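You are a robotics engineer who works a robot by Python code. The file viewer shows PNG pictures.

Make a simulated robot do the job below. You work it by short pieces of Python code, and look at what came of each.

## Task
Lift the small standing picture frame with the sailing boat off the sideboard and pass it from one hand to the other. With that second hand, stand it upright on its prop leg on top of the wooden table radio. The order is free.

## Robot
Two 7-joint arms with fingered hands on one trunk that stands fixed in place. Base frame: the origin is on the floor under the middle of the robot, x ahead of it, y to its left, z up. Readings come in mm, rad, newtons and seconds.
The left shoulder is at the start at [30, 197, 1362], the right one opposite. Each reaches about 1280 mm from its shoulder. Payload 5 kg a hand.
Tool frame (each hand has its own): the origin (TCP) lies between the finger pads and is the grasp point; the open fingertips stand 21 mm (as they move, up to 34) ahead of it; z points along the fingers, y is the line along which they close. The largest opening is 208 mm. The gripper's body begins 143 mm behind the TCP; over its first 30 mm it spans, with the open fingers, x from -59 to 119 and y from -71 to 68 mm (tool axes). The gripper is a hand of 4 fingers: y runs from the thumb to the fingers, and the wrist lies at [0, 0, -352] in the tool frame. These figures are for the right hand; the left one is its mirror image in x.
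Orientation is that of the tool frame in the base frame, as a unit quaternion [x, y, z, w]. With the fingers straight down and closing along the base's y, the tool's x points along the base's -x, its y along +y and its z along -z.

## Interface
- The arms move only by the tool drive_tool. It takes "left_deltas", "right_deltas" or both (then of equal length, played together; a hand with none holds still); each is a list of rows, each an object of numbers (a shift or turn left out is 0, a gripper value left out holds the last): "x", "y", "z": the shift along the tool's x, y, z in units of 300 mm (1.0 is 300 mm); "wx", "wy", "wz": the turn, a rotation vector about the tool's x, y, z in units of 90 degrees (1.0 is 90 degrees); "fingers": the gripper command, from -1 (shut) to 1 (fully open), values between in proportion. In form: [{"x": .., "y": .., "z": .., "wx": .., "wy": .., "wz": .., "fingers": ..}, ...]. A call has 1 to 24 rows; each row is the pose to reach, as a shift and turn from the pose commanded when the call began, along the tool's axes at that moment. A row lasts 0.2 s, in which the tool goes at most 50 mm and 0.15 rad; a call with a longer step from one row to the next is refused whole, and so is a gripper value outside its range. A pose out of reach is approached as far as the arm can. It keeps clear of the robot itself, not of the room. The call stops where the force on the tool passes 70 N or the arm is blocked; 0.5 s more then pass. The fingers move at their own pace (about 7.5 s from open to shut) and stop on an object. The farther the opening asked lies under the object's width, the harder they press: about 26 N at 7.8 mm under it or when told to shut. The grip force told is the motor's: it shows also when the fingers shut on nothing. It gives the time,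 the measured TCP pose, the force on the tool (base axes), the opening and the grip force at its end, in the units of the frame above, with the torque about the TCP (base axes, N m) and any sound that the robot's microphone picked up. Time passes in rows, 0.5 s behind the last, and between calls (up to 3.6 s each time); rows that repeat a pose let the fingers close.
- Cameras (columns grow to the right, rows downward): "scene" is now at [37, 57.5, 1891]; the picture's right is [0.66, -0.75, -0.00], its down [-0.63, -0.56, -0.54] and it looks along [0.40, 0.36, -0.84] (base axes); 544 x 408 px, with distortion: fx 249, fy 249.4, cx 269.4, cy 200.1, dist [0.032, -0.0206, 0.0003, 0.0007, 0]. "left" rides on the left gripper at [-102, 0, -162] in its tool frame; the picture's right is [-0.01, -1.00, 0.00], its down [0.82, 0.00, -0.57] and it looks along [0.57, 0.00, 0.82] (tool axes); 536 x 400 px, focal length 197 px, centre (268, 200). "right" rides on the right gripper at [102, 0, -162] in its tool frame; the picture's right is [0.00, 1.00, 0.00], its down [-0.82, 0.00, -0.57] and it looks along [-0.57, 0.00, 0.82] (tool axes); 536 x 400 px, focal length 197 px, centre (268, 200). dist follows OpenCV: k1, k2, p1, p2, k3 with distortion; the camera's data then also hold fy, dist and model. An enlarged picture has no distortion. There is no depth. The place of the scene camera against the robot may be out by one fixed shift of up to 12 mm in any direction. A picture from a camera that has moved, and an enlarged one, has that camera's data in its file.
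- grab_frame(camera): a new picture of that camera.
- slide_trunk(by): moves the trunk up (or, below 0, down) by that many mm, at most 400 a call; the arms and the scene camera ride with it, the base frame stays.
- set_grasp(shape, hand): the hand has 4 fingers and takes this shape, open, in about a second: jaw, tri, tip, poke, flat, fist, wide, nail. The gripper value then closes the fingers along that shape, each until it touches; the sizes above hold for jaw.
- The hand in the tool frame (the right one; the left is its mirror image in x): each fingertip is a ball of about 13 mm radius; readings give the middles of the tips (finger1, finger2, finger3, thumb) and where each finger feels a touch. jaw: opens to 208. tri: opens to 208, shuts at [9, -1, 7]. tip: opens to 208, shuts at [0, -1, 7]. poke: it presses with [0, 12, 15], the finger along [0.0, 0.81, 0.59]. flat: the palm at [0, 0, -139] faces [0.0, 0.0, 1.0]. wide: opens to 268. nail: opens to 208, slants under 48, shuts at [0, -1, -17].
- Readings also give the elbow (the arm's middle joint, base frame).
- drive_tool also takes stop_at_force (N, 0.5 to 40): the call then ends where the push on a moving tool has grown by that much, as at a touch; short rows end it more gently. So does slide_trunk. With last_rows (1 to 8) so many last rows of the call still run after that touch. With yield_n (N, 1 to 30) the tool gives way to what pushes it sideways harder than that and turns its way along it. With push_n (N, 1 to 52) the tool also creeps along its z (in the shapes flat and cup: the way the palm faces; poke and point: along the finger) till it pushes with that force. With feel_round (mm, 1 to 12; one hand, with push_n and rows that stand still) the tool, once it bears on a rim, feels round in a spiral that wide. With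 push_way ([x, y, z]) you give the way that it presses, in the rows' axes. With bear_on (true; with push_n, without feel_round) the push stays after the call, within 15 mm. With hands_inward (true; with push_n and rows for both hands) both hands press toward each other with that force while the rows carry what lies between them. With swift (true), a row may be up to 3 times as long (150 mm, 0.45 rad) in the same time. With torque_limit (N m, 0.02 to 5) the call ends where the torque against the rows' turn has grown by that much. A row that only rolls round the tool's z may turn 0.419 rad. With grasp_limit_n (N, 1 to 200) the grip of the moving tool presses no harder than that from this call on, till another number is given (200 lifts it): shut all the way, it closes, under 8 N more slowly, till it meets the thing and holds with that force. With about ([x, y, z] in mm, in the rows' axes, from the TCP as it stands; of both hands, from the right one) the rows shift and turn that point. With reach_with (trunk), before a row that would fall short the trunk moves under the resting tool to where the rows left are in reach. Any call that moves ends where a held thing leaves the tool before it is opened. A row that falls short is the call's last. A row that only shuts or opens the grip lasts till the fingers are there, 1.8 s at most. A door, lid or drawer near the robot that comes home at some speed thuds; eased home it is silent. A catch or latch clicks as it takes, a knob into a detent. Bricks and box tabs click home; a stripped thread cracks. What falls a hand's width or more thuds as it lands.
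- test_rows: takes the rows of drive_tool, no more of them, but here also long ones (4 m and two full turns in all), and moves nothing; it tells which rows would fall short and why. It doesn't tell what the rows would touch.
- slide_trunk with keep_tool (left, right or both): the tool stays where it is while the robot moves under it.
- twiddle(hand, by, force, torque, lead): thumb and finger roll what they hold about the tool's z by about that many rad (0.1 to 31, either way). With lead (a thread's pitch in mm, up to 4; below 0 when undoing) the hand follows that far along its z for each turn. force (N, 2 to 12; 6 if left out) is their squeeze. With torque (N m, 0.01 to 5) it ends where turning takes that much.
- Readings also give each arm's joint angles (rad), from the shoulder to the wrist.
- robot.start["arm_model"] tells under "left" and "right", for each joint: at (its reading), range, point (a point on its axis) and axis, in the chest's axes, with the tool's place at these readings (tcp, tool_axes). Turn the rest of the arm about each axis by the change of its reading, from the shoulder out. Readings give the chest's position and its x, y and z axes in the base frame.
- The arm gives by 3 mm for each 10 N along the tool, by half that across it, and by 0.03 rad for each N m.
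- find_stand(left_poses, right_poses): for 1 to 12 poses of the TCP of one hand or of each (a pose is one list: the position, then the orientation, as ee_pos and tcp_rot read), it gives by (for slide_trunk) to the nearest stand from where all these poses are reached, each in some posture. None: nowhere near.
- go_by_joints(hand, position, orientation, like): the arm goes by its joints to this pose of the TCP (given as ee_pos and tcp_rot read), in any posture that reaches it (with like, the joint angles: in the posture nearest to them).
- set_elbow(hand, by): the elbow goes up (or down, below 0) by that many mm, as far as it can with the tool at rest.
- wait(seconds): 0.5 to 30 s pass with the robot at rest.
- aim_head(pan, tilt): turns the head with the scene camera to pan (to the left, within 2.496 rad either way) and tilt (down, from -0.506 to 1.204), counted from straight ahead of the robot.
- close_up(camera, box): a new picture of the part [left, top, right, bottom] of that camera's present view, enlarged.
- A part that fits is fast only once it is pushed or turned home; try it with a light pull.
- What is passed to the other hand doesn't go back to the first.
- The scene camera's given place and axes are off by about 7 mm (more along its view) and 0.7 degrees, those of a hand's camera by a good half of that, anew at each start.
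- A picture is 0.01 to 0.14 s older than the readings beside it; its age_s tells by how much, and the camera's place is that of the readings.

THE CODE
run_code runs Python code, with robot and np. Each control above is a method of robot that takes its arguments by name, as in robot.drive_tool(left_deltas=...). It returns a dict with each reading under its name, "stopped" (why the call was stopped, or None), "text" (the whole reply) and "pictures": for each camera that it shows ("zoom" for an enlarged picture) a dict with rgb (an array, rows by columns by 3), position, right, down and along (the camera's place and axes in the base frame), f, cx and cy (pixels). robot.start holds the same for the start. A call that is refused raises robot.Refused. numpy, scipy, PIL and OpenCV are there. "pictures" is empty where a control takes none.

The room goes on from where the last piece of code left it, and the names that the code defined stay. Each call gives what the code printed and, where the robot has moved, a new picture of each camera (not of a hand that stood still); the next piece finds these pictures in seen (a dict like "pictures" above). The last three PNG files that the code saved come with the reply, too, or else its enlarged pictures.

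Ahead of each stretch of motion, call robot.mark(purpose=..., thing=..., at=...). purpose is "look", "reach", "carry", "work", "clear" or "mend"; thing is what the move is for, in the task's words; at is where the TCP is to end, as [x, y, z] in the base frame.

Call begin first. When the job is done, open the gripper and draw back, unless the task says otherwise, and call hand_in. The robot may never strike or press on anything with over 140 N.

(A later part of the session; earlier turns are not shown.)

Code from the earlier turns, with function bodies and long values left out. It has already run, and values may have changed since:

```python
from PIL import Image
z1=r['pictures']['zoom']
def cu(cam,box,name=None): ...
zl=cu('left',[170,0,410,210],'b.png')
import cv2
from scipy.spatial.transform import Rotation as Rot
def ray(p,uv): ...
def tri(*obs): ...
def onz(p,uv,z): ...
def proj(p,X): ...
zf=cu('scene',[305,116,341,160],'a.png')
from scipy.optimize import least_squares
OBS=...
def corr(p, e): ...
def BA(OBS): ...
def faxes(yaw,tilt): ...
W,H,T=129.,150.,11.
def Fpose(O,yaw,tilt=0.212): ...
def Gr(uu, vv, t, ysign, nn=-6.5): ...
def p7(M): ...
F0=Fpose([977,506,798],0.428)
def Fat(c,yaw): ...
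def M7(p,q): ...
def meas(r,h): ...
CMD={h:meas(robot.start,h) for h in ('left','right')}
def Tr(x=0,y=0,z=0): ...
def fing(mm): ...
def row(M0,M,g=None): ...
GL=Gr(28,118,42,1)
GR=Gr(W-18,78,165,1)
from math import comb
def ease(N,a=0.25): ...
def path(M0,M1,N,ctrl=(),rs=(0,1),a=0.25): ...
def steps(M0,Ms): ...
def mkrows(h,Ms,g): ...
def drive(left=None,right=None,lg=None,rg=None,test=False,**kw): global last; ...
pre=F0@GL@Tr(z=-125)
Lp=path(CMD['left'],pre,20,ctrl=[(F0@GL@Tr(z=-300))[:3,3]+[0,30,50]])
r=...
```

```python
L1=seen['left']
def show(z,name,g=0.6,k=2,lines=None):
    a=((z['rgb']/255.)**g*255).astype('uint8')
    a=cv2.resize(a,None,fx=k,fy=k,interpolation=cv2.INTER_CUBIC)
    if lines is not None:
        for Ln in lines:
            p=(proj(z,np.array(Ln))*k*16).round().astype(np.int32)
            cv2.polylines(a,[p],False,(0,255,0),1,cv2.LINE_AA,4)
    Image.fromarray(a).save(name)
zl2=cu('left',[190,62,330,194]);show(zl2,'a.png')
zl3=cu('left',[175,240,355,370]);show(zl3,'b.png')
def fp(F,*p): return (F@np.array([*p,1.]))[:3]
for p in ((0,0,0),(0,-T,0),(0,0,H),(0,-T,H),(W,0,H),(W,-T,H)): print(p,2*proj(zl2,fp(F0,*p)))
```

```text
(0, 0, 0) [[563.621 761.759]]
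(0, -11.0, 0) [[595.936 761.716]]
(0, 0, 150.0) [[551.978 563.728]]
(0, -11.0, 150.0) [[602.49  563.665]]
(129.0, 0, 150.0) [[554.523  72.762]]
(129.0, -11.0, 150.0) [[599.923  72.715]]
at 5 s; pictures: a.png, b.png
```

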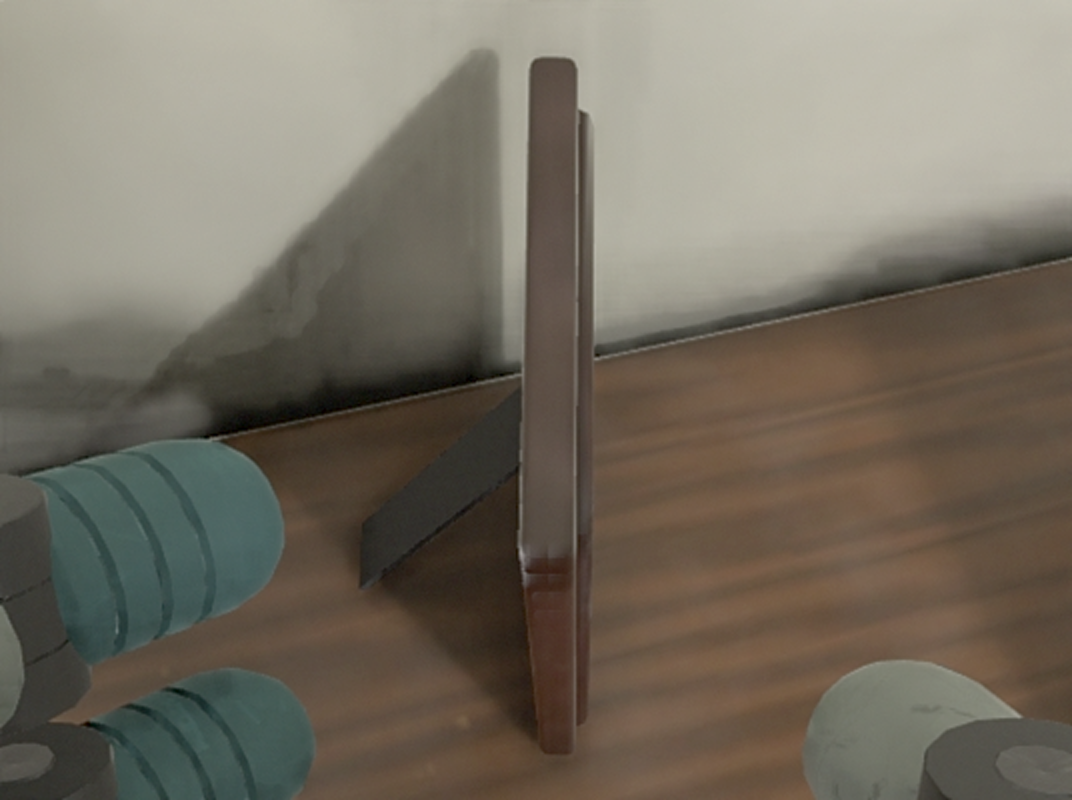

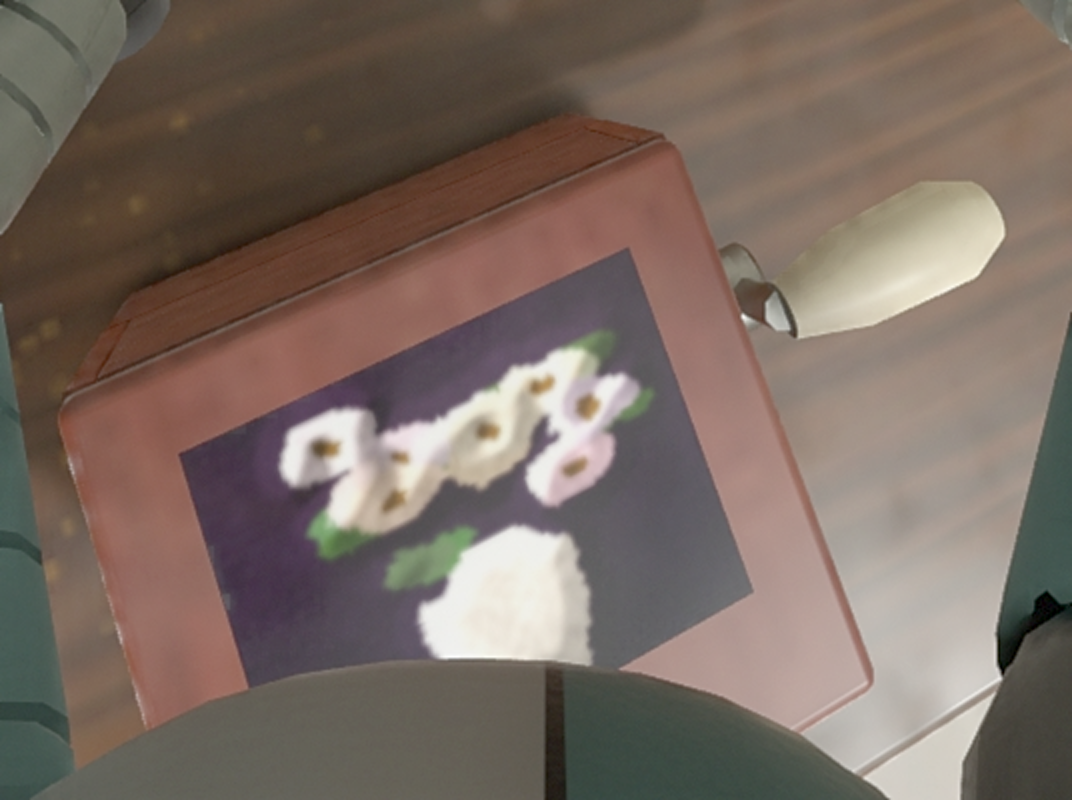

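```python
h2=lambda u,v:(u/2,v/2)
OBS['picBL']=[('s',z1,(304,224)),('l',zl,(323,37)),('l',zl3,h2(179,455))]
OBS['picBR']=[('s',z1,(372,222)),('l',zl3,h2(628,246))]
OBS['picFR']=[('s',z1,(380,262)),('l',zl,(445,13)),('l',zl3,h2(753,592))]
OBS['picFL']=[('s',z1,(309,265)),('l',zl,(363,100))]
OBS['spot1']=[('s',zf,h2(85,791)),('l',zl3,h2(136,205))]
OBS['spot2']=[('s',zf,h2(151,735)),('l',zl3,h2(179,122))]
OBS['spot3']=[('s',zf,h2(404,720)),('l',zl2,h2(463,721))]
names=list(OBS)
X0=np.concatenate([tri(*[(p,uv) for c,p,uv in OBS[n]])[0] for n in names])
def f(x):
    E={'s':x[:6],'r':x[6:12],'l':x[12:18]};res=[]
    q=x[18:30];F=Fpose(q[:3],q[3],q[4]);W,H,T,m,t2,lw,ld=q[5:];Ff=Fpose(q[:3],q[3],0)
    cs=corr(zf,E['s']);cl=corr(zl2,E['l'])
    for X,a,b in ((fp(F,0,0,0),(486,760),(540,754)),(fp(F,0,-T,0),(523,758),(575,754)),(fp(F,0,0,H),(464,386),(518,555)),(fp(F,0,-T,H),(501,385),(575,555)),
      (fp(F,W,0,H),(548,93),(530,57)),(fp(F,W,-T,H),(584,93),(578,57)),(fp(F,m,-T-t2,m),(541,721),(587,723)),(fp(F,W-m,-T-t2,m),(604,478),None),(fp(F,W-m,-T-t2,H-m),(593,133),(594,112)),
      (fp(Ff,W/2-lw/2,ld,0),(326,594),(360,589)),(fp(Ff,W/2+lw/2,ld,0),(334,553),(362,523))):
        res+=list((proj(cs,X)[0]-h2(*a))/1.2)
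        if b:res+=list((proj(cl,X)[0]-h2(*b))/1.2)
    for i,n in enumerate(names):
        X=x[30+3*i:33+3*i]
        for c,p,uv in OBS[n]: res+=list((proj(corr(p,E[c]),X)[0]-uv)/1.5)
    res+=list(x[:3]/6)+list(x[3:6]/0.008)
    for o in (6,12): res+=list(x[o:o+3]/2.5)+list(x[o+3:o+6]/0.0045)
    return np.array(res)
s=least_squares(f,np.concatenate([np.zeros(18),[977,510,798,.428,.212,129,150,11,8,4,20,63],X0]),x_scale='jac',loss='soft_l1')
x=s.x;E={'s':x[:6],'r':x[6:12],'l':x[12:18]};print(E);q=x[18:30];print(q);print(s.fun[:42])
P={n:x[30+3*i:33+3*i] for i,n in enumerate(names)}
for n in P:print(n,P[n])
ML=meas(last,'left')
for tip in last['left_fingertips']: print(2*proj(corr(zl2,E['l']),fp(ML,*tip)),2*proj(zl2,fp(ML,*tip)))
F1=Fpose(q[:3],q[3],q[4]);print(np.linalg.inv(F0)@F1)
# leg hinge
for v in (80,90,100,110):print(v,2*proj(corr(zl2,E['l']),[fp(F1,q[5]/2+s_*q[10]/2,0,v) for s_ in (-1,1)]).ravel())
```

```text
{'s': array([-0.652, -1.506, 14.288,  0.008, -0.006,  0.006]), 'r': array([-0.417, -1.368, -0.44 ,  0.002,  0.001, -0.003]), 'l': array([ 2.42 , -0.537,  3.001, -0.009,  0.   ,  0.003])}
[974.239 510.09  798.443   0.42    0.206 128.522 148.708  11.348   8.09
   3.937  21.054  62.6  ]
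[-0.224 -0.659  0.68  -0.158 -0.309  1.273  0.155 -0.093 -0.825 -1.165
  1.492 -0.215  0.419 -0.004 -0.221 -0.095 -0.489  0.124 -0.236 -0.308
  0.476  0.5   -0.389 -0.154 -0.802  1.395  0.141  0.153  0.497 -1.272
  0.518  0.611 -0.379  0.378 -1.051  0.33  -0.175 -0.404  1.436 -1.688
  0.14   3.062]
knobN [470.287 544.519 836.968]
knobF [693.022 557.426 836.686]
dialBN [478.069 554.136 886.985]
dialBF [678.645 568.557 882.542]
grBF [726.927 566.822 933.014]
grTF [ 729.362  570.757 1016.805]
ball [ 714.915  703.92  1066.522]
antbase [ 713.065  705.222 1033.265]
boxFL [672.535 449.477 906.202]
boxFR [768.454 351.09  905.622]
boxBFL [676.627 453.218 806.762]
picBL [759.716 507.634 908.944]
picBR [831.175 435.837 905.857]
picFR [777.409 382.722 907.479]
picFL [706.509 454.53  907.38 ]
spot1 [798.26  538.514 909.065]
spot2 [817.493 536.99  917.584]
spot3 [972.241 538.798 797.086]
[[202.127 536.473]] [[227.095 547.623]]
[[241.257 751.98 ]] [[261.972 759.232]]
[[278.511 932.381]] [[295.789 937.491]]
[[911.414 764.391]] [[921.672 773.439]]
[[ 1.     0.007  0.002 -0.815]
 [-0.007  1.    -0.006  4.665]
 [-0.002  0.006  1.     1.457]
 [ 0.     0.     0.     1.   ]]
80 [535.467 487.933 536.354 420.518]
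90 [534.22  469.408 535.151 400.256]
100 [532.896 449.735 533.875 378.757]
110 [531.487 428.805 532.518 355.903]
at 5 s; pictures: none, as the robot has not moved
```

```python
OBS.pop('spot1');OBS.pop('spot2');names=list(OBS)
X0=np.concatenate([tri(*[(p,uv) for c,p,uv in OBS[n]])[0] for n in names])
s=least_squares(f,np.concatenate([np.zeros(18),[977,510,798,.428,.212,129,150,11,8,4,20,63],X0]),x_scale='jac',loss='soft_l1')
x=s.x;E={'s':x[:6],'r':x[6:12],'l':x[12:18]};print(E);q=x[18:30];print(q);print(s.fun[:42])
P={n:x[30+3*i:33+3*i] for i,n in enumerate(names)}
for n in P:print(n,P[n])
for tip in ([-37,53,8],[0,53,8],[0,-55,6]): print(2*proj(corr(zl2,E['l']),fp(ML,*tip)),2*proj(zl2,fp(ML,*tip)))
F1=Fpose(q[:3],q[3],q[4]);print(np.linalg.inv(F0)@F1)
print(np.linalg.inv(CMD['left'])@ML)
```

```text
{'s': array([-0.717, -1.623, 14.092,  0.008, -0.006,  0.007]), 'r': array([-0.406, -1.353, -0.455,  0.002,  0.001, -0.003]), 'l': array([ 2.463, -0.507,  3.111, -0.008,  0.   ,  0.003])}
[974.326 510.103 798.354   0.42    0.206 128.557 148.707  11.353   8.094
   3.941  21.053  62.594]
[-0.201 -0.675  0.65  -0.132 -0.282  1.254  0.131 -0.065 -0.82  -1.123
  1.479 -0.246  0.428  0.035 -0.227 -0.122 -0.527  0.131 -0.217 -0.319
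  0.442  0.505 -0.367 -0.162 -0.773  1.37   0.124  0.173  0.489 -1.319
  0.493  0.619 -0.354  0.379 -1.027  0.33  -0.183 -0.402  1.45  -1.687
  0.136  3.07 ]
knobN [470.302 544.703 836.87 ]
knobF [693.065 557.534 836.664]
dialBN [478.089 554.304 886.918]
dialBF [678.681 568.654 882.539]
grBF [726.956 566.882 933.059]
grTF [ 729.382  570.778 1016.884]
ball [ 714.914  703.872 1066.657]
antbase [ 713.103  705.256 1033.352]
boxFL [672.559 449.531 906.223]
boxFR [768.542 351.104 905.515]
boxBFL [676.673 453.341 806.678]
picBL [759.805 507.597 908.837]
picBR [831.277 435.818 905.787]
picFR [777.521 382.698 907.374]
picFL [706.58  454.565 907.332]
spot3 [972.348 538.819 796.973]
[[202.357 537.42 ]] [[227.784 548.631]]
[[244.14 755.31]] [[265.177 762.448]]
[[908.127 761.365]] [[918.419 770.306]]
[[ 1.     0.007  0.002 -0.73 ]
 [-0.007  1.    -0.006  4.66 ]
 [-0.002  0.006  1.     1.365]
 [ 0.     0.     0.     1.   ]]
[[ 1.    -0.004  0.001 -1.599]
 [ 0.004  1.    -0.    -0.507]
 [-0.001  0.     1.    -2.809]
 [ 0.     0.     0.     1.   ]]
at 5 s; pictures: none, as the robot has not moved
```

```python
W,H,T=128.6,148.7,11.3
CMD['left']=meas(last,'left')
GL=Gr(30,115,42,1,nn=-6)
Lp=path(CMD['left'],F1@GL,10,ctrl=[(F1@GL@Tr(z=-70))[:3,3]],a=0.35)
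print(steps(CMD['left'],Lp))
robot.mark(purpose='reach',thing='small standing picture frame with the sailing boat',at=[float(a) for a in (F1@GL)[:3,3]])
r=drive(left=Lp,lg=50)
def wire(F):
    c=lambda n:[fp(F,0,n,0),fp(F,W,n,0),fp(F,W,n,H),fp(F,0,n,H),fp(F,0,n,0)]
    ln,lv=62.6*np.cos(.206),62.6*np.sin(.206)
    return [c(0),c(-T),[fp(F,W/2-10.5,0,95),fp(F,W/2-10.5,ln,lv),fp(F,W/2+10.5,ln,lv),fp(F,W/2+10.5,0,95)]]
z=cu('left',[168,70,368,290]);show(corr(z,E['l']),'a.png',lines=wire(F1))
print(np.linalg.inv(CMD['left'])@meas(last,'left'))
```

```text
(np.float64(20.0), 0.001)
clock: 7.7
left_ee_pos: [995.5, 538.7, 912.2]
left_tcp_rot: [-0.232, 0.88, -0.008, 0.415]
left_force: [0.5, -0.5, 0.0]
left_moment: [0.02, 0.0, 0.04]
left_opening: 48.6
left_gripper_force: 0.0
left_shape: jaw
left_fingertips: [[-37.1, 37.5, 8.5], [-1.0, 38.4, 7.7], [37.4, 38.0, 7.9], [-0.5, -40.4, 6.8]]
left_joint angles: [0.421, 1.082, -0.04, 1.306, 0.096, -0.234, 1.401]
left_elbow: [431.5, 430.7, 1476.2]
right_ee_pos: [647.1, 84.7, 1346.7]
right_tcp_rot: [-0.001, 1.0, 0.0, -0.001]
right_force: [-0.6, -0.3, -0.3]
right_moment: [0.0, -0.04, 0.0]
right_opening: 208.1
right_gripper_force: 0.1
right_shape: jaw
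right_fingertips: [[37.3, 116.0, 9.2], [-0.1, 116.6, 9.5], [-36.7, 116.3, 8.5], [0.7, -119.3, 6.6]]
right_joint angles: [-0.539, 0.586, 0.026, 1.424, -0.319, 1.332, -0.902]
right_elbow: [286.4, -179.5, 1766.0]
left joints allow a turn about the tool's z of: [3.316, -4.014]
trunk travel left (down, up): [-215.0, 275.0]
chest position: [7.3, 3.2, 1360.2]
chest axes: [[1.0, 0.0, -0.0045], [0.0, 1.0, -0.0019], [0.0045, 0.0019, 1.0]]
head pan, tilt: [0.724, 1.002]
[[ 1.     0.003  0.001 -0.68 ]
 [-0.003  1.     0.    -0.139]
 [-0.001 -0.     1.     0.734]
 [ 0.     0.     0.     1.   ]]
at 8 s; pictures: scene, left, a.png
```

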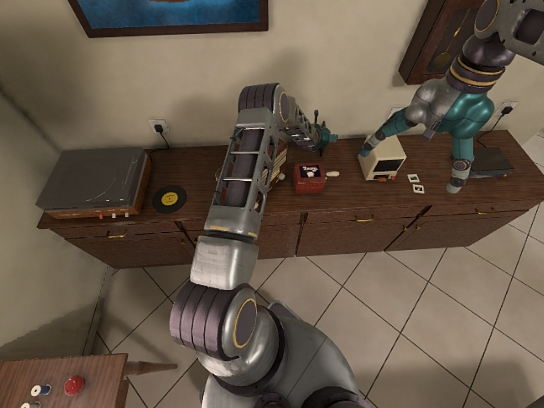

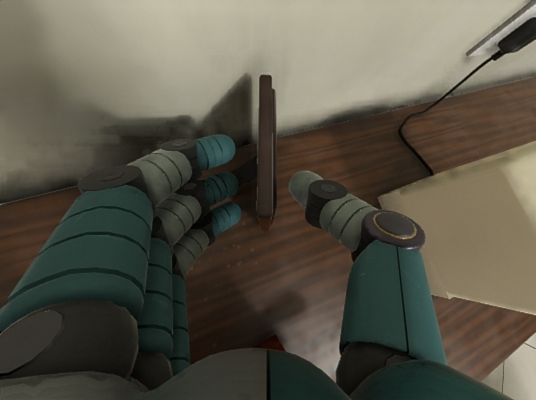

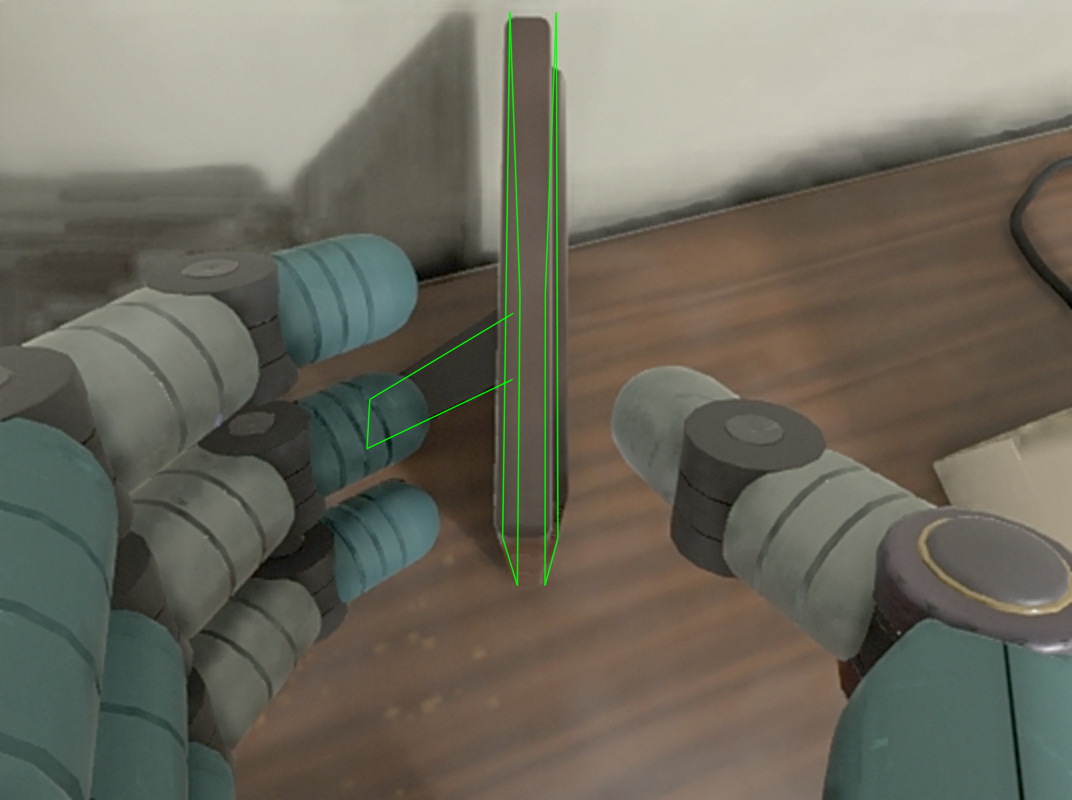

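```python
zpre=z
r=drive(left=[CMD['left']]*2,lg=0,grasp_limit_n=16)
z=cu('left',[168,70,368,290]);zg=z;show(corr(z,E['l']),'a.png',lines=wire(F1))
```

```text
clock: 10.0
left_ee_pos: [995.2, 538.7, 912.1]
left_tcp_rot: [-0.233, 0.879, -0.007, 0.415]
left_force: [-0.5, -0.1, -0.5]
left_mean force: [0.12, 0.02, -0.01]
left_moment: [0.07, 0.03, 0.02]
left_opening: 7.8
left_gripper_force: 15.9
left_shape: jaw
left_fingertips: [[-37.5, 15.3, 8.0], [0.2, 16.4, 7.9], [37.6, 16.2, 9.9], [0.3, -19.9, 4.7]]
left_touch: [[-37.0, 4.9, 7.2], [0.4, 5.9, 8.2], [37.5, 3.9, 8.1], [-0.4, -7.0, 5.3]]
left_joint angles: [0.417, 1.082, -0.044, 1.306, 0.099, -0.234, 1.401]
left_elbow: [434.3, 431.5, 1476.3]
right_ee_pos: [647.0, 84.6, 1346.6]
right_tcp_rot: [-0.001, 1.0, 0.0, -0.001]
right_force: [0.3, 0.7, 0.3]
right_mean force: [-0.13, 0.07, -0.08]
right_moment: [0.01, 0.0, -0.01]
right_opening: 208.1
right_gripper_force: 0.0
right_shape: jaw
right_fingertips: [[37.3, 116.0, 9.2], [-0.1, 116.6, 9.5], [-36.7, 116.3, 8.5], [0.7, -119.3, 6.6]]
right_joint angles: [-0.539, 0.586, 0.026, 1.424, -0.319, 1.332, -0.902]
right_elbow: [288.0, -179.0, 1765.0]
left joints allow a turn about the tool's z of: [3.316, -4.014]
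trunk travel left (down, up): [-215.0, 275.0]
chest position: [7.2, 3.1, 1360.2]
chest axes: [[1.0, 0.0, -0.0045], [0.0, 1.0, -0.0019], [0.0045, 0.0019, 1.0]]
head pan, tilt: [0.724, 1.002]
at 10 s; pictures: scene, left, a.png
```

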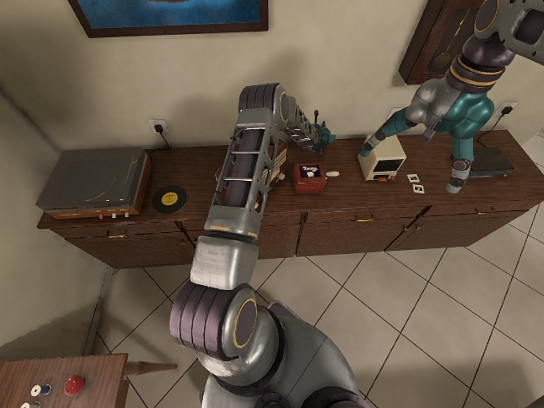

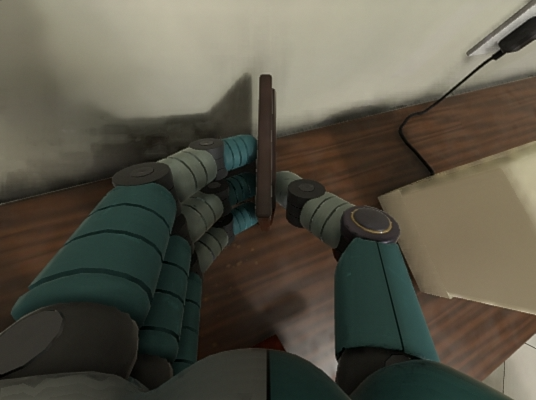

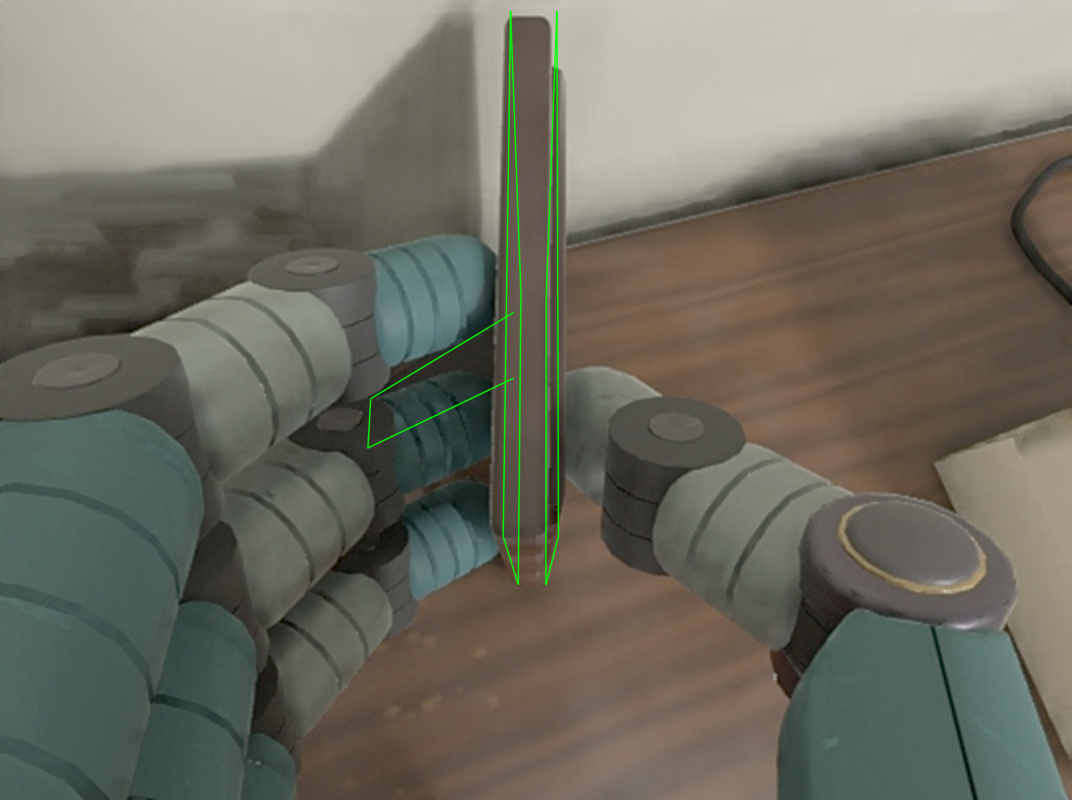

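```python
GLm=np.linalg.inv(F1)@meas(last,'left')
up=Tr(-45,-25,150)@CMD['left']
Lp=path(CMD['left'],up,9,ctrl=[CMD['left'][:3,3]+[0,0,90]],a=0.35)
print(steps(CMD['left'],Lp))
robot.mark(purpose='carry',thing='small standing picture frame with the sailing boat',at=[float(a) for a in up[:3,3]])
r=drive(left=Lp)
Fc=meas(last,'left')@np.linalg.inv(GLm)
z=cu('left',[168,70,368,290]);show(corr(z,E['l']),'a.png',lines=wire(Fc))
```

```text
(np.float64(27.7), 0.0)
clock: 12.2
left_ee_pos: [947.8, 513.1, 1062.4]
left_tcp_rot: [-0.233, 0.88, -0.008, 0.414]
left_force: [0.3, -0.1, -1.2]
left_moment: [0.04, 0.08, 0.0]
left_opening: 7.8
left_gripper_force: 16.2
left_shape: jaw
left_fingertips: [[-37.3, 16.1, 8.8], [0.2, 16.4, 7.9], [37.0, 15.6, 7.7], [0.3, -18.6, 5.3]]
left_touch: [[-36.5, 4.8, 7.4], [-0.1, 4.7, 7.8], [37.4, 4.8, 7.4], [0.2, -7.3, 6.0]]
left_joint angles: [0.284, 0.777, -0.129, 1.597, 0.209, -0.211, 1.37]
left_elbow: [380.4, 404.5, 1618.4]
right_ee_pos: [647.2, 84.9, 1346.5]
right_tcp_rot: [-0.001, 1.0, 0.0, -0.001]
right_force: [-0.5, -0.2, -0.2]
right_moment: [0.01, 0.0, -0.02]
right_opening: 208.1
right_gripper_force: 0.1
right_shape: jaw
right_fingertips: [[37.3, 116.0, 9.2], [-0.1, 116.6, 9.5], [-36.7, 116.3, 8.5], [0.7, -119.3, 6.6]]
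right_joint angles: [-0.539, 0.588, 0.026, 1.422, -0.319, 1.333, -0.902]
right_elbow: [288.0, -179.0, 1765.0]
left joints allow a turn about the tool's z of: [3.84, -4.014]
trunk travel left (down, up): [-215.0, 275.0]
chest position: [7.2, 3.2, 1360.2]
chest axes: [[1.0, 0.0, -0.0045], [0.0, 1.0, -0.0019], [0.0045, 0.0019, 1.0]]
head pan, tilt: [0.724, 1.002]
at 12 s; pictures: scene, left, a.png
```

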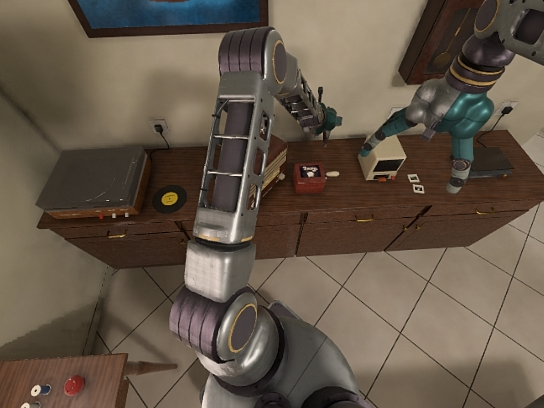

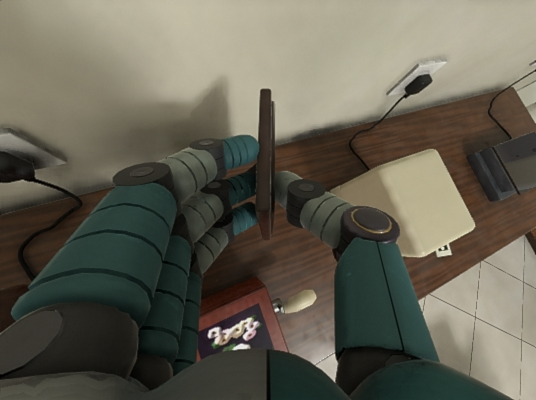

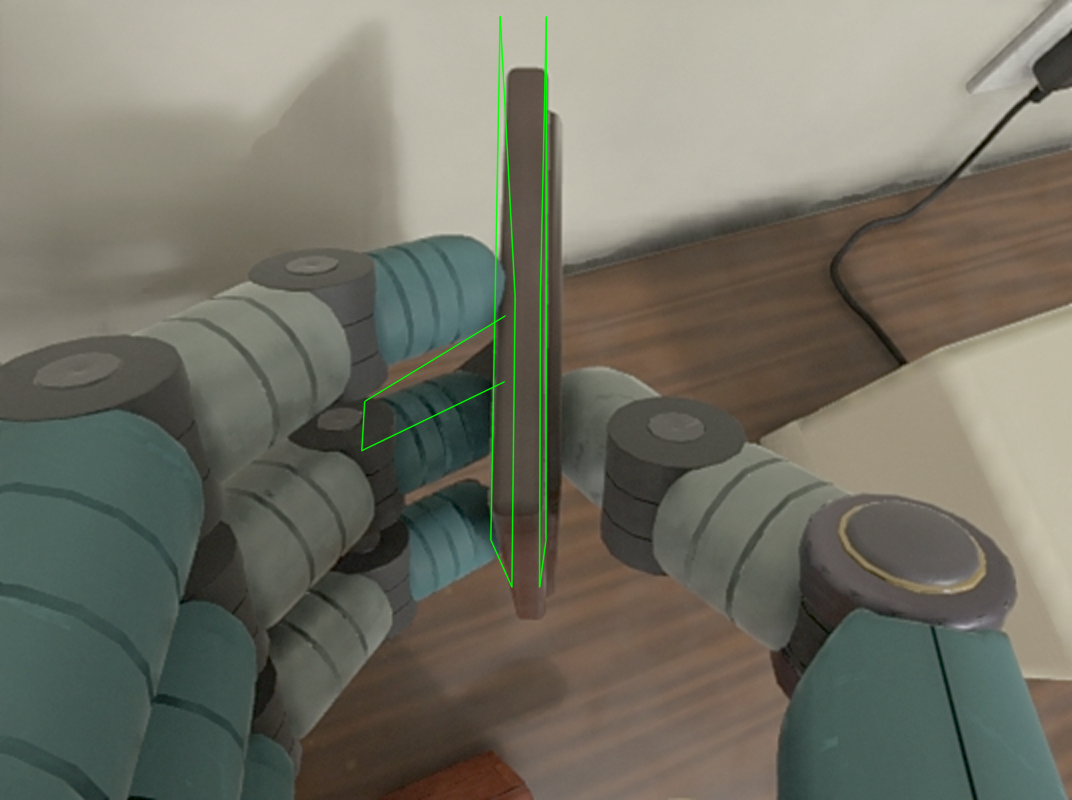

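```python
zA=z
r=robot.close_up(camera='left',box=[168,70,368,290]);print(r['text'],r.keys());zB=r['pictures']['zoom']
def fit2(z,pts,F):
    c=corr(z,E['l'])
    def mk(x):
        D=np.eye(4);D[:3,:3]=Rot.from_rotvec([0,x[2],0]).as_matrix()
        return F@Tr(36+x[0],x[3],110+x[1])@D@Tr(-36,0,-110)
    def g(x): return np.concatenate([proj(c,fp(mk(x),*p))[0]-h2(*uv) for p,uv in pts]+[x[:2]*0.1])
    s=least_squares(g,np.zeros(4));print(s.x,np.degrees(s.x[2]),s.fun);return mk(s.x)
fit2(zg,[((W,-T/2,H),(527,15)),((0,-T/2,H),(521,537)),((0,-T/2,0),(528,583))],F1)
Fc2=fit2(zA,[((W,-T/2,H),(528,67)),((0,-T/2,H),(516,514)),((0,-T/2,0),(530,619))],Fc)
print(np.linalg.inv(Fc2)@meas(last,'left')@np.array([[-37,5,7.5,1],[0,5,7.5,1],[37,5,7.5,1]]).T)
show(corr(zB,E['l']),'a.png',lines=wire(Fc2))
```

```text
1.82 times; it has an f, cx and cy of its own dict_keys(['stopped', 'text', '1.82 times; it has an f, cx and cy of its own', 'pictures'])
[ 0.127 -1.581 -0.004  1.731] -0.2010829751774811 [-0.398 -0.015  0.491  0.002 -0.309  0.018  0.013 -0.158]
[ 0.872 -9.4    0.129 -0.351] 7.3863124173160495 [-1.377 -0.1    2.127  0.021 -2.024  0.098  0.087 -0.94 ]
[[ 55.212  34.213  13.213]
 [ -0.45   -0.628  -0.806]
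 [149.626 119.163  88.7  ]
 [  1.      1.      1.   ]]
at 12 s; pictures: a.png
```

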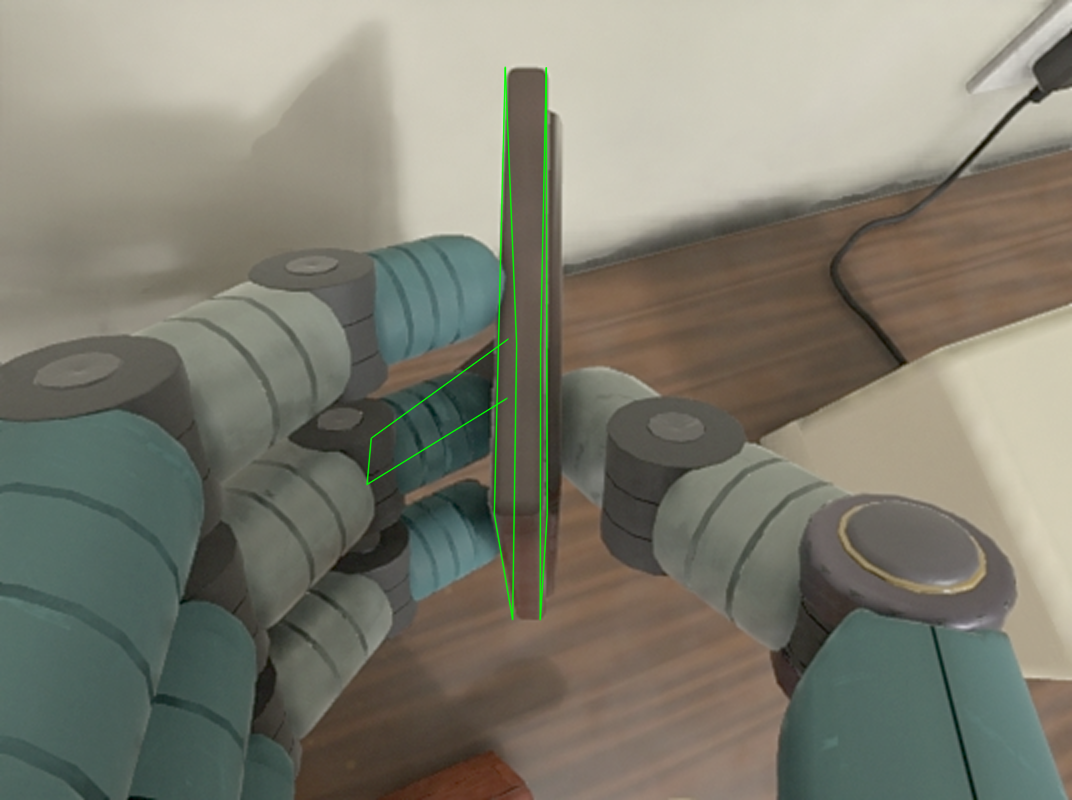

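```python
rr=robot.grab_frame(camera='right')['pictures']['right']
print(proj(rr,np.array(wire(Fc2)[1])))
z=cu('right',[380,170,500,310]);show(corr(z,E['r']),'a.png',lines=wire(Fc2))
z=cu('left',[215,170,315,250]);show(corr(z,E['l']),'b.png');zb1=z
z=cu('left',[205,80,325,180]);show(corr(z,E['l']),'c.png');zb2=z
```

```text
[[380.642 196.336]
 [381.456 219.528]
 [412.826 249.754]
 [416.367 226.114]
 [380.642 196.336]]
at 12 s; pictures: a.png, b.png, c.png
```

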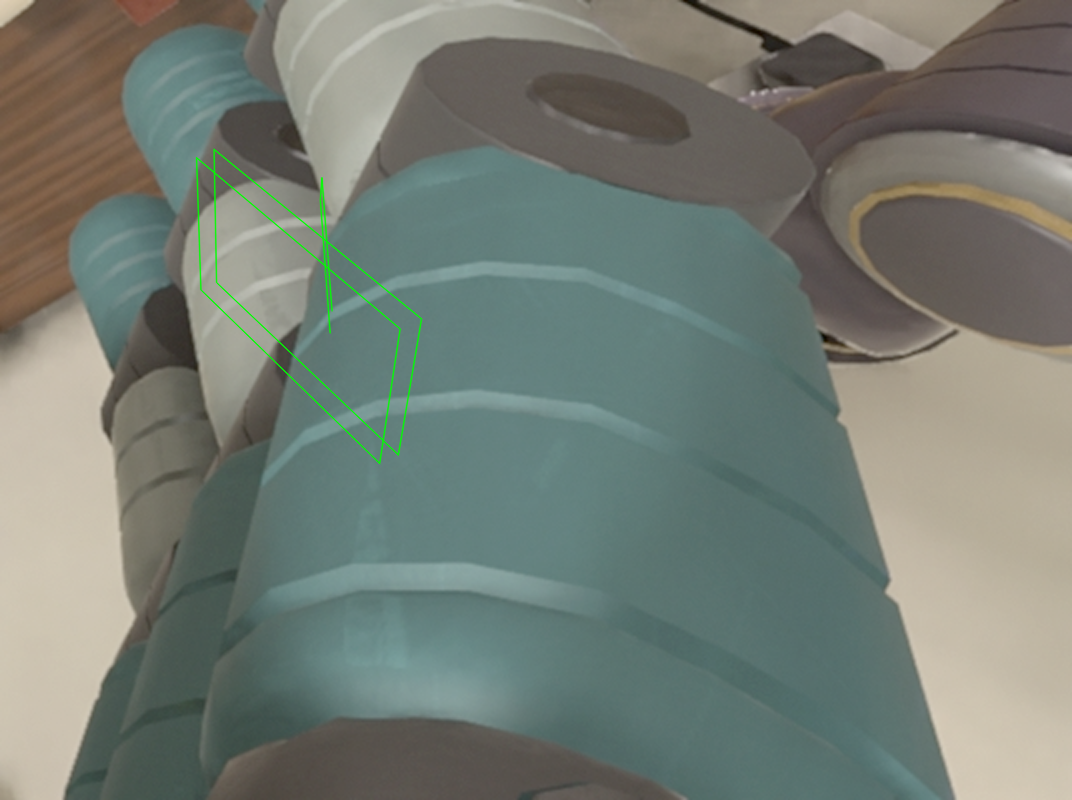

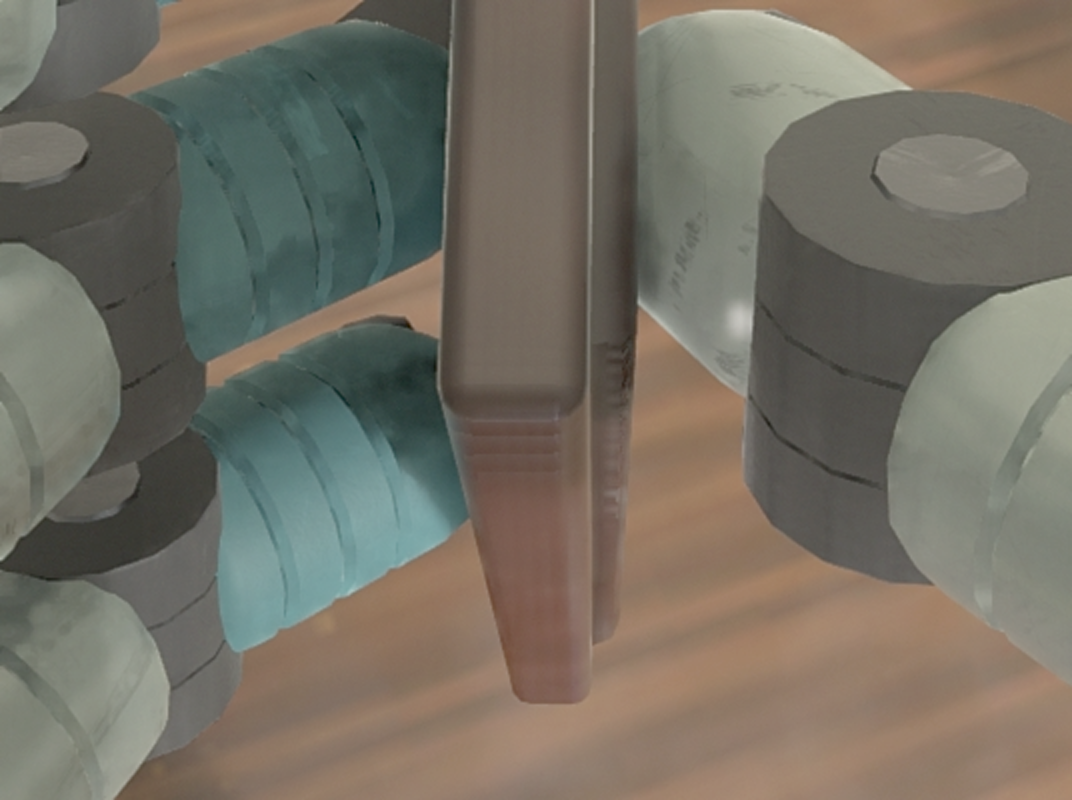

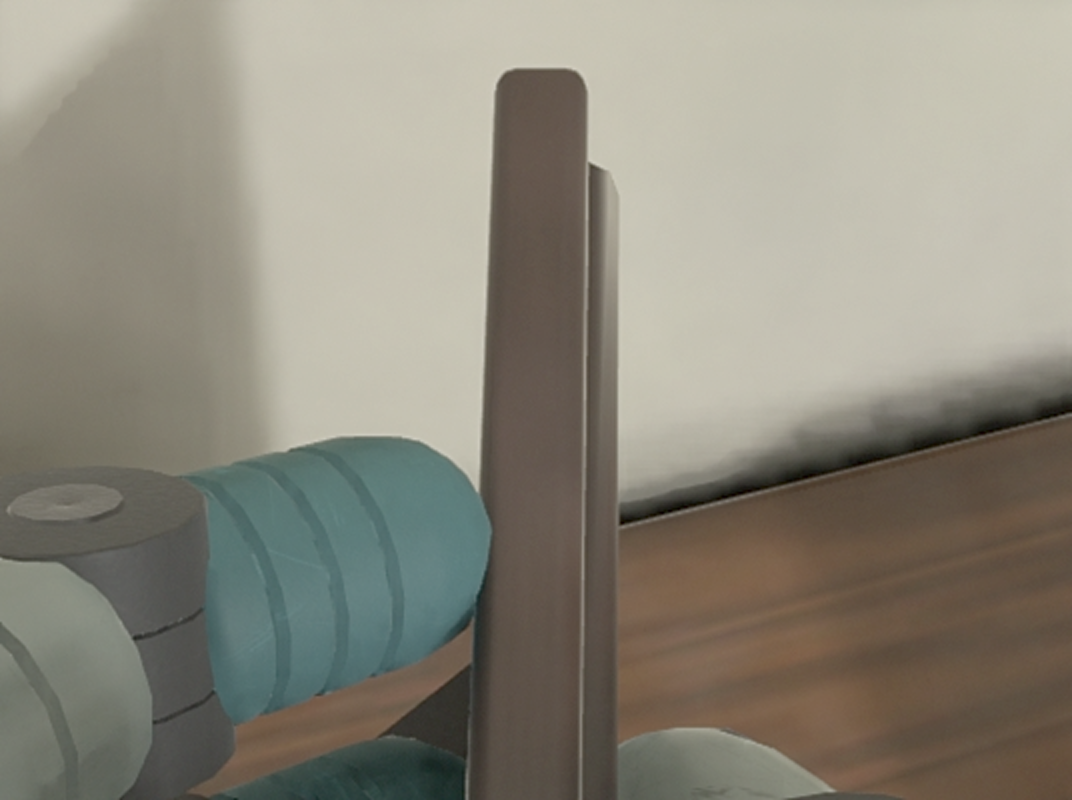

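```python
robot.mark(purpose='mend',thing='small standing picture frame with the sailing boat',at=[float(a) for a in up[:3,3]])
r=drive(left=[CMD['left']]*2,lg=0,grasp_limit_n=26)
z=cu('left',[215,170,315,250]);show(corr(z,E['l']),'b.png')
z=cu('left',[205,80,325,180]);show(corr(z,E['l']),'c.png')
```

```text
clock: 12.9
left_ee_pos: [947.9, 513.1, 1062.3]
left_tcp_rot: [-0.233, 0.88, -0.008, 0.414]
left_force: [-0.3, 0.9, -1.6]
left_mean force: [-0.17, -0.17, -2.24]
left_moment: [-0.05, 0.1, -0.02]
left_opening: 7.7
left_gripper_force: 26.0
left_shape: jaw
left_fingertips: [[-36.8, 15.2, 7.5], [-0.4, 14.8, 7.7], [37.0, 15.6, 7.7], [0.3, -18.6, 5.3]]
left_touch: [[-36.6, 5.3, 8.0], [-0.2, 5.0, 8.3], [36.6, 5.1, 8.4], [-0.1, -7.0, 5.4]]
left_joint angles: [0.284, 0.777, -0.131, 1.597, 0.209, -0.211, 1.37]
left_elbow: [380.4, 404.5, 1618.4]
right_ee_pos: [647.1, 84.8, 1346.6]
right_tcp_rot: [-0.001, 1.0, 0.0, -0.001]
right_force: [0.0, -0.5, 0.1]
right_mean force: [-0.18, -0.05, 0.03]
right_moment: [0.01, -0.03, 0.02]
right_opening: 208.1
right_gripper_force: 0.2
right_shape: jaw
right_fingertips: [[37.3, 116.0, 9.2], [-0.1, 116.6, 9.5], [-36.7, 116.3, 8.5], [0.7, -119.3, 6.6]]
right_joint angles: [-0.539, 0.588, 0.026, 1.424, -0.319, 1.333, -0.902]
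right_elbow: [288.0, -179.0, 1765.0]
left joints allow a turn about the tool's z of: [3.84, -4.014]
trunk travel left (down, up): [-215.0, 275.0]
chest position: [7.2, 3.2, 1360.2]
chest axes: [[1.0, 0.0, -0.0045], [0.0, 1.0, -0.0019], [0.0045, 0.0019, 1.0]]
head pan, tilt: [0.724, 1.002]
at 13 s; pictures: scene, b.png, c.png
```

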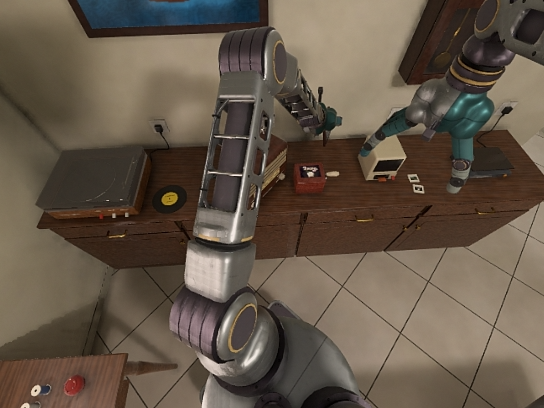

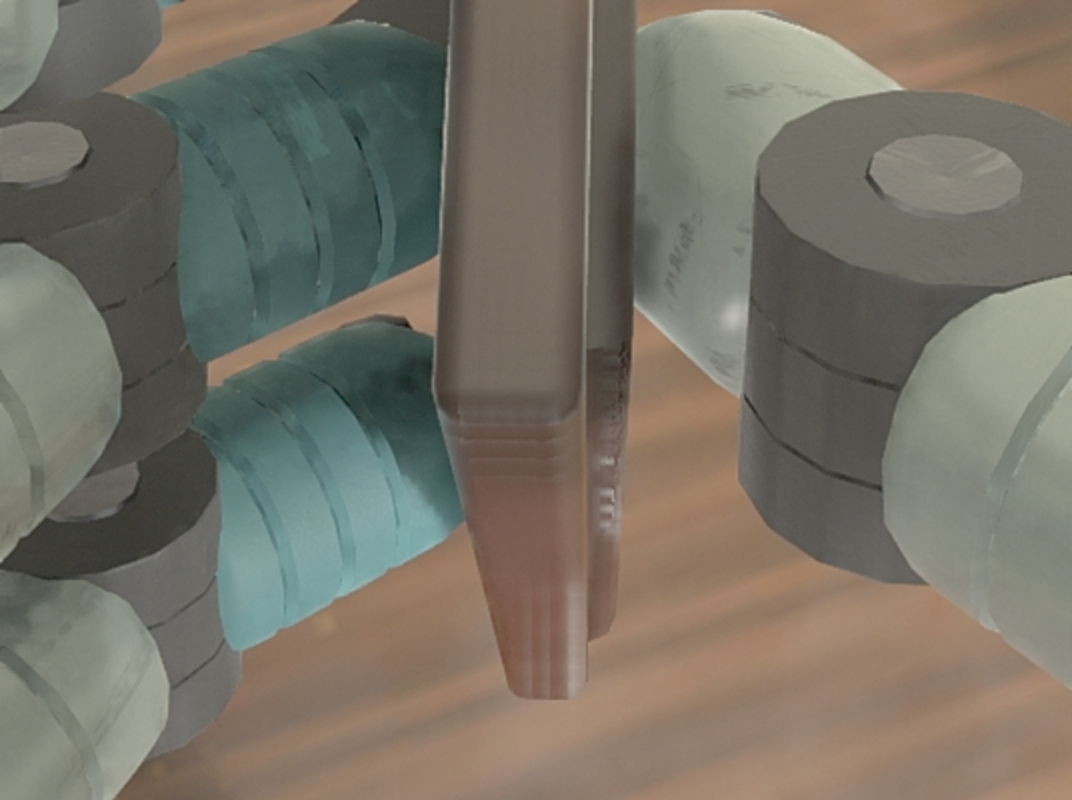

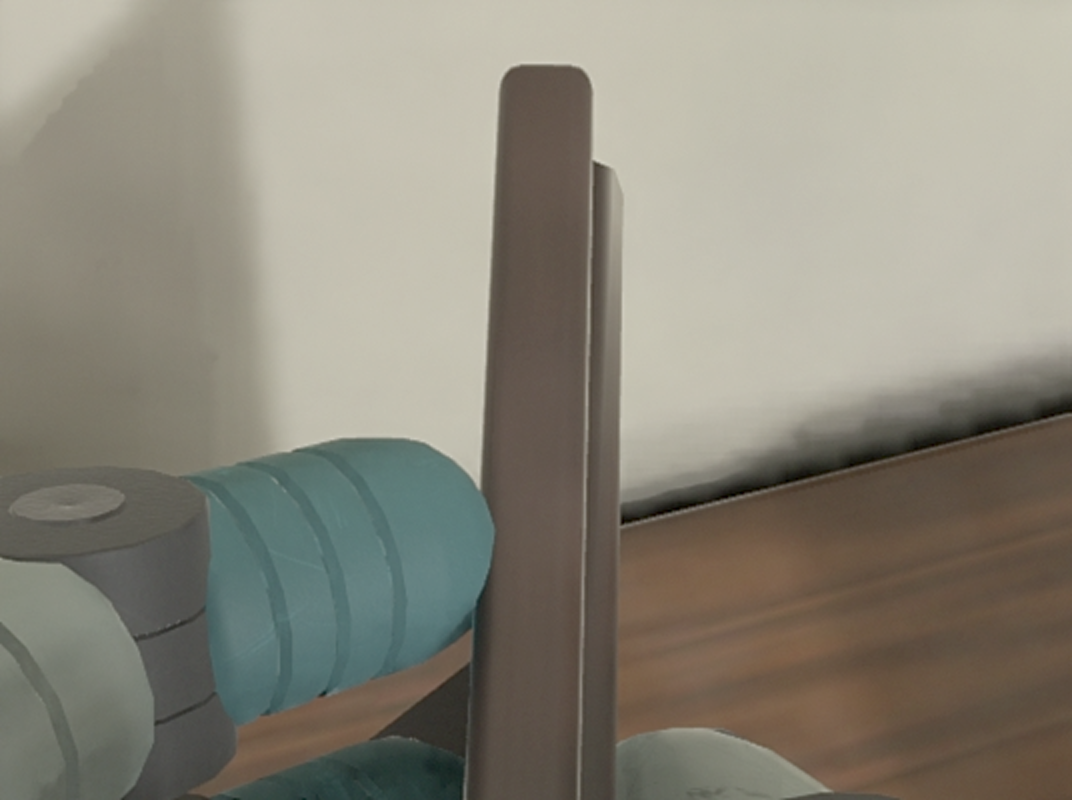

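```python
GL2=np.linalg.inv(Fc2)@meas(last,'left')
GR=Gr(104,84,168,1,nn=-5.5)
FH=Fat([590,390,1075],np.radians(-58));FH=Fpose(FH[:3,3],np.radians(-58),0.206)
Lh=FH@GL2;Rpre=FH@GR@Tr(z=-105)
Lp=path(CMD['left'],Lh,24,ctrl=[CMD['left'][:3,3]+[-110,-55,125]])
Rp=path(CMD['right'],Rpre,24,ctrl=[(FH@GR@Tr(z=-230))[:3,3]])
drive(left=Lp,right=Rp,rg=64,test=True)
def handpts(M,h,op):
    sx=1 if h=='right' else -1
    pts=[((x,op/2+13,8),15) for x in(-37,0,37)]+[((0,-op/2-15,6),15),((0,-op/2-40,-60),25)]+[((x,op/2+55,-45),22) for x in(-37,0,37)]+[((0,0,-170),80),((0,0,-270),55),((0,0,-352),65),((sx*102,0,-162),25)]
    return [(fp(M,*p),r) for p,r in pts]
for i,(a,b) in enumerate(zip(Lp,Rp)):
    F=a@np.linalg.inv(GL2)
    A=handpts(a,'left',10)+[(p,8) for Ln in wire(F) for p in Ln];B=handpts(b,'right',max(64,208-5.5*i))
    if i%2:print(i,a[:3,3],b[:3,3],round(min(np.linalg.norm(p-q_)-r1-r2 for p,r1 in A for q_,r2 in B)),round(min(p[2] for Ln in wire(F) for p in Ln)))
```

```text
left (np.float64(24.0), 0.078)
right (np.float64(14.7), 0.097)
every row is in reach
left fingertips at the last pose, as now bent (base frame): [[595.0, 403.0, 1218.0], [579.0, 417.0, 1188.0], [562.0, 431.0, 1158.0], [550.0, 401.0, 1197.0]]
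right fingertips at the last pose, as now bent (base frame): [[749.0, 339.0, 1191.0], [747.0, 328.0, 1156.0], [744.0, 318.0, 1121.0], [553.0, 204.0, 1205.0]]
1 [ 944.441  510.917 1067.785] [ 649.31    86.936 1342.725] 144 934
3 [ 928.255  503.559 1083.847] [ 655.44    93.546 1331.106] 150 951
5 [ 898.558  491.8   1107.792] [ 664.893  105.302 1311.792] 163 976
7 [ 859.304  478.639 1131.882] [ 674.693  120.805 1288.809] 173 1002
9 [ 817.174  466.564 1151.235] [ 682.312  138.082 1266.276] 163 1022
11 [ 773.077  455.532 1166.39 ] [ 687.05   157.382 1244.625] 155 1039
13 [ 727.67   445.455 1177.928] [ 688.052  178.81  1224.556] 130 1052
15 [ 681.409  436.228 1186.385] [ 684.514  202.114 1207.047] 87 1062
17 [ 634.602  427.748 1192.224] [ 676.108  226.533 1193.084] 45 1069
19 [ 595.329  421.187 1195.367] [ 665.686  246.977 1184.548] 43 1073
21 [ 571.687  417.449 1196.587] [ 658.187  259.043 1180.767] 54 1075
23 [ 563.797  416.234 1196.891] [ 655.51   263.014 1179.718] 56 1075
at 13 s; pictures: scene
```

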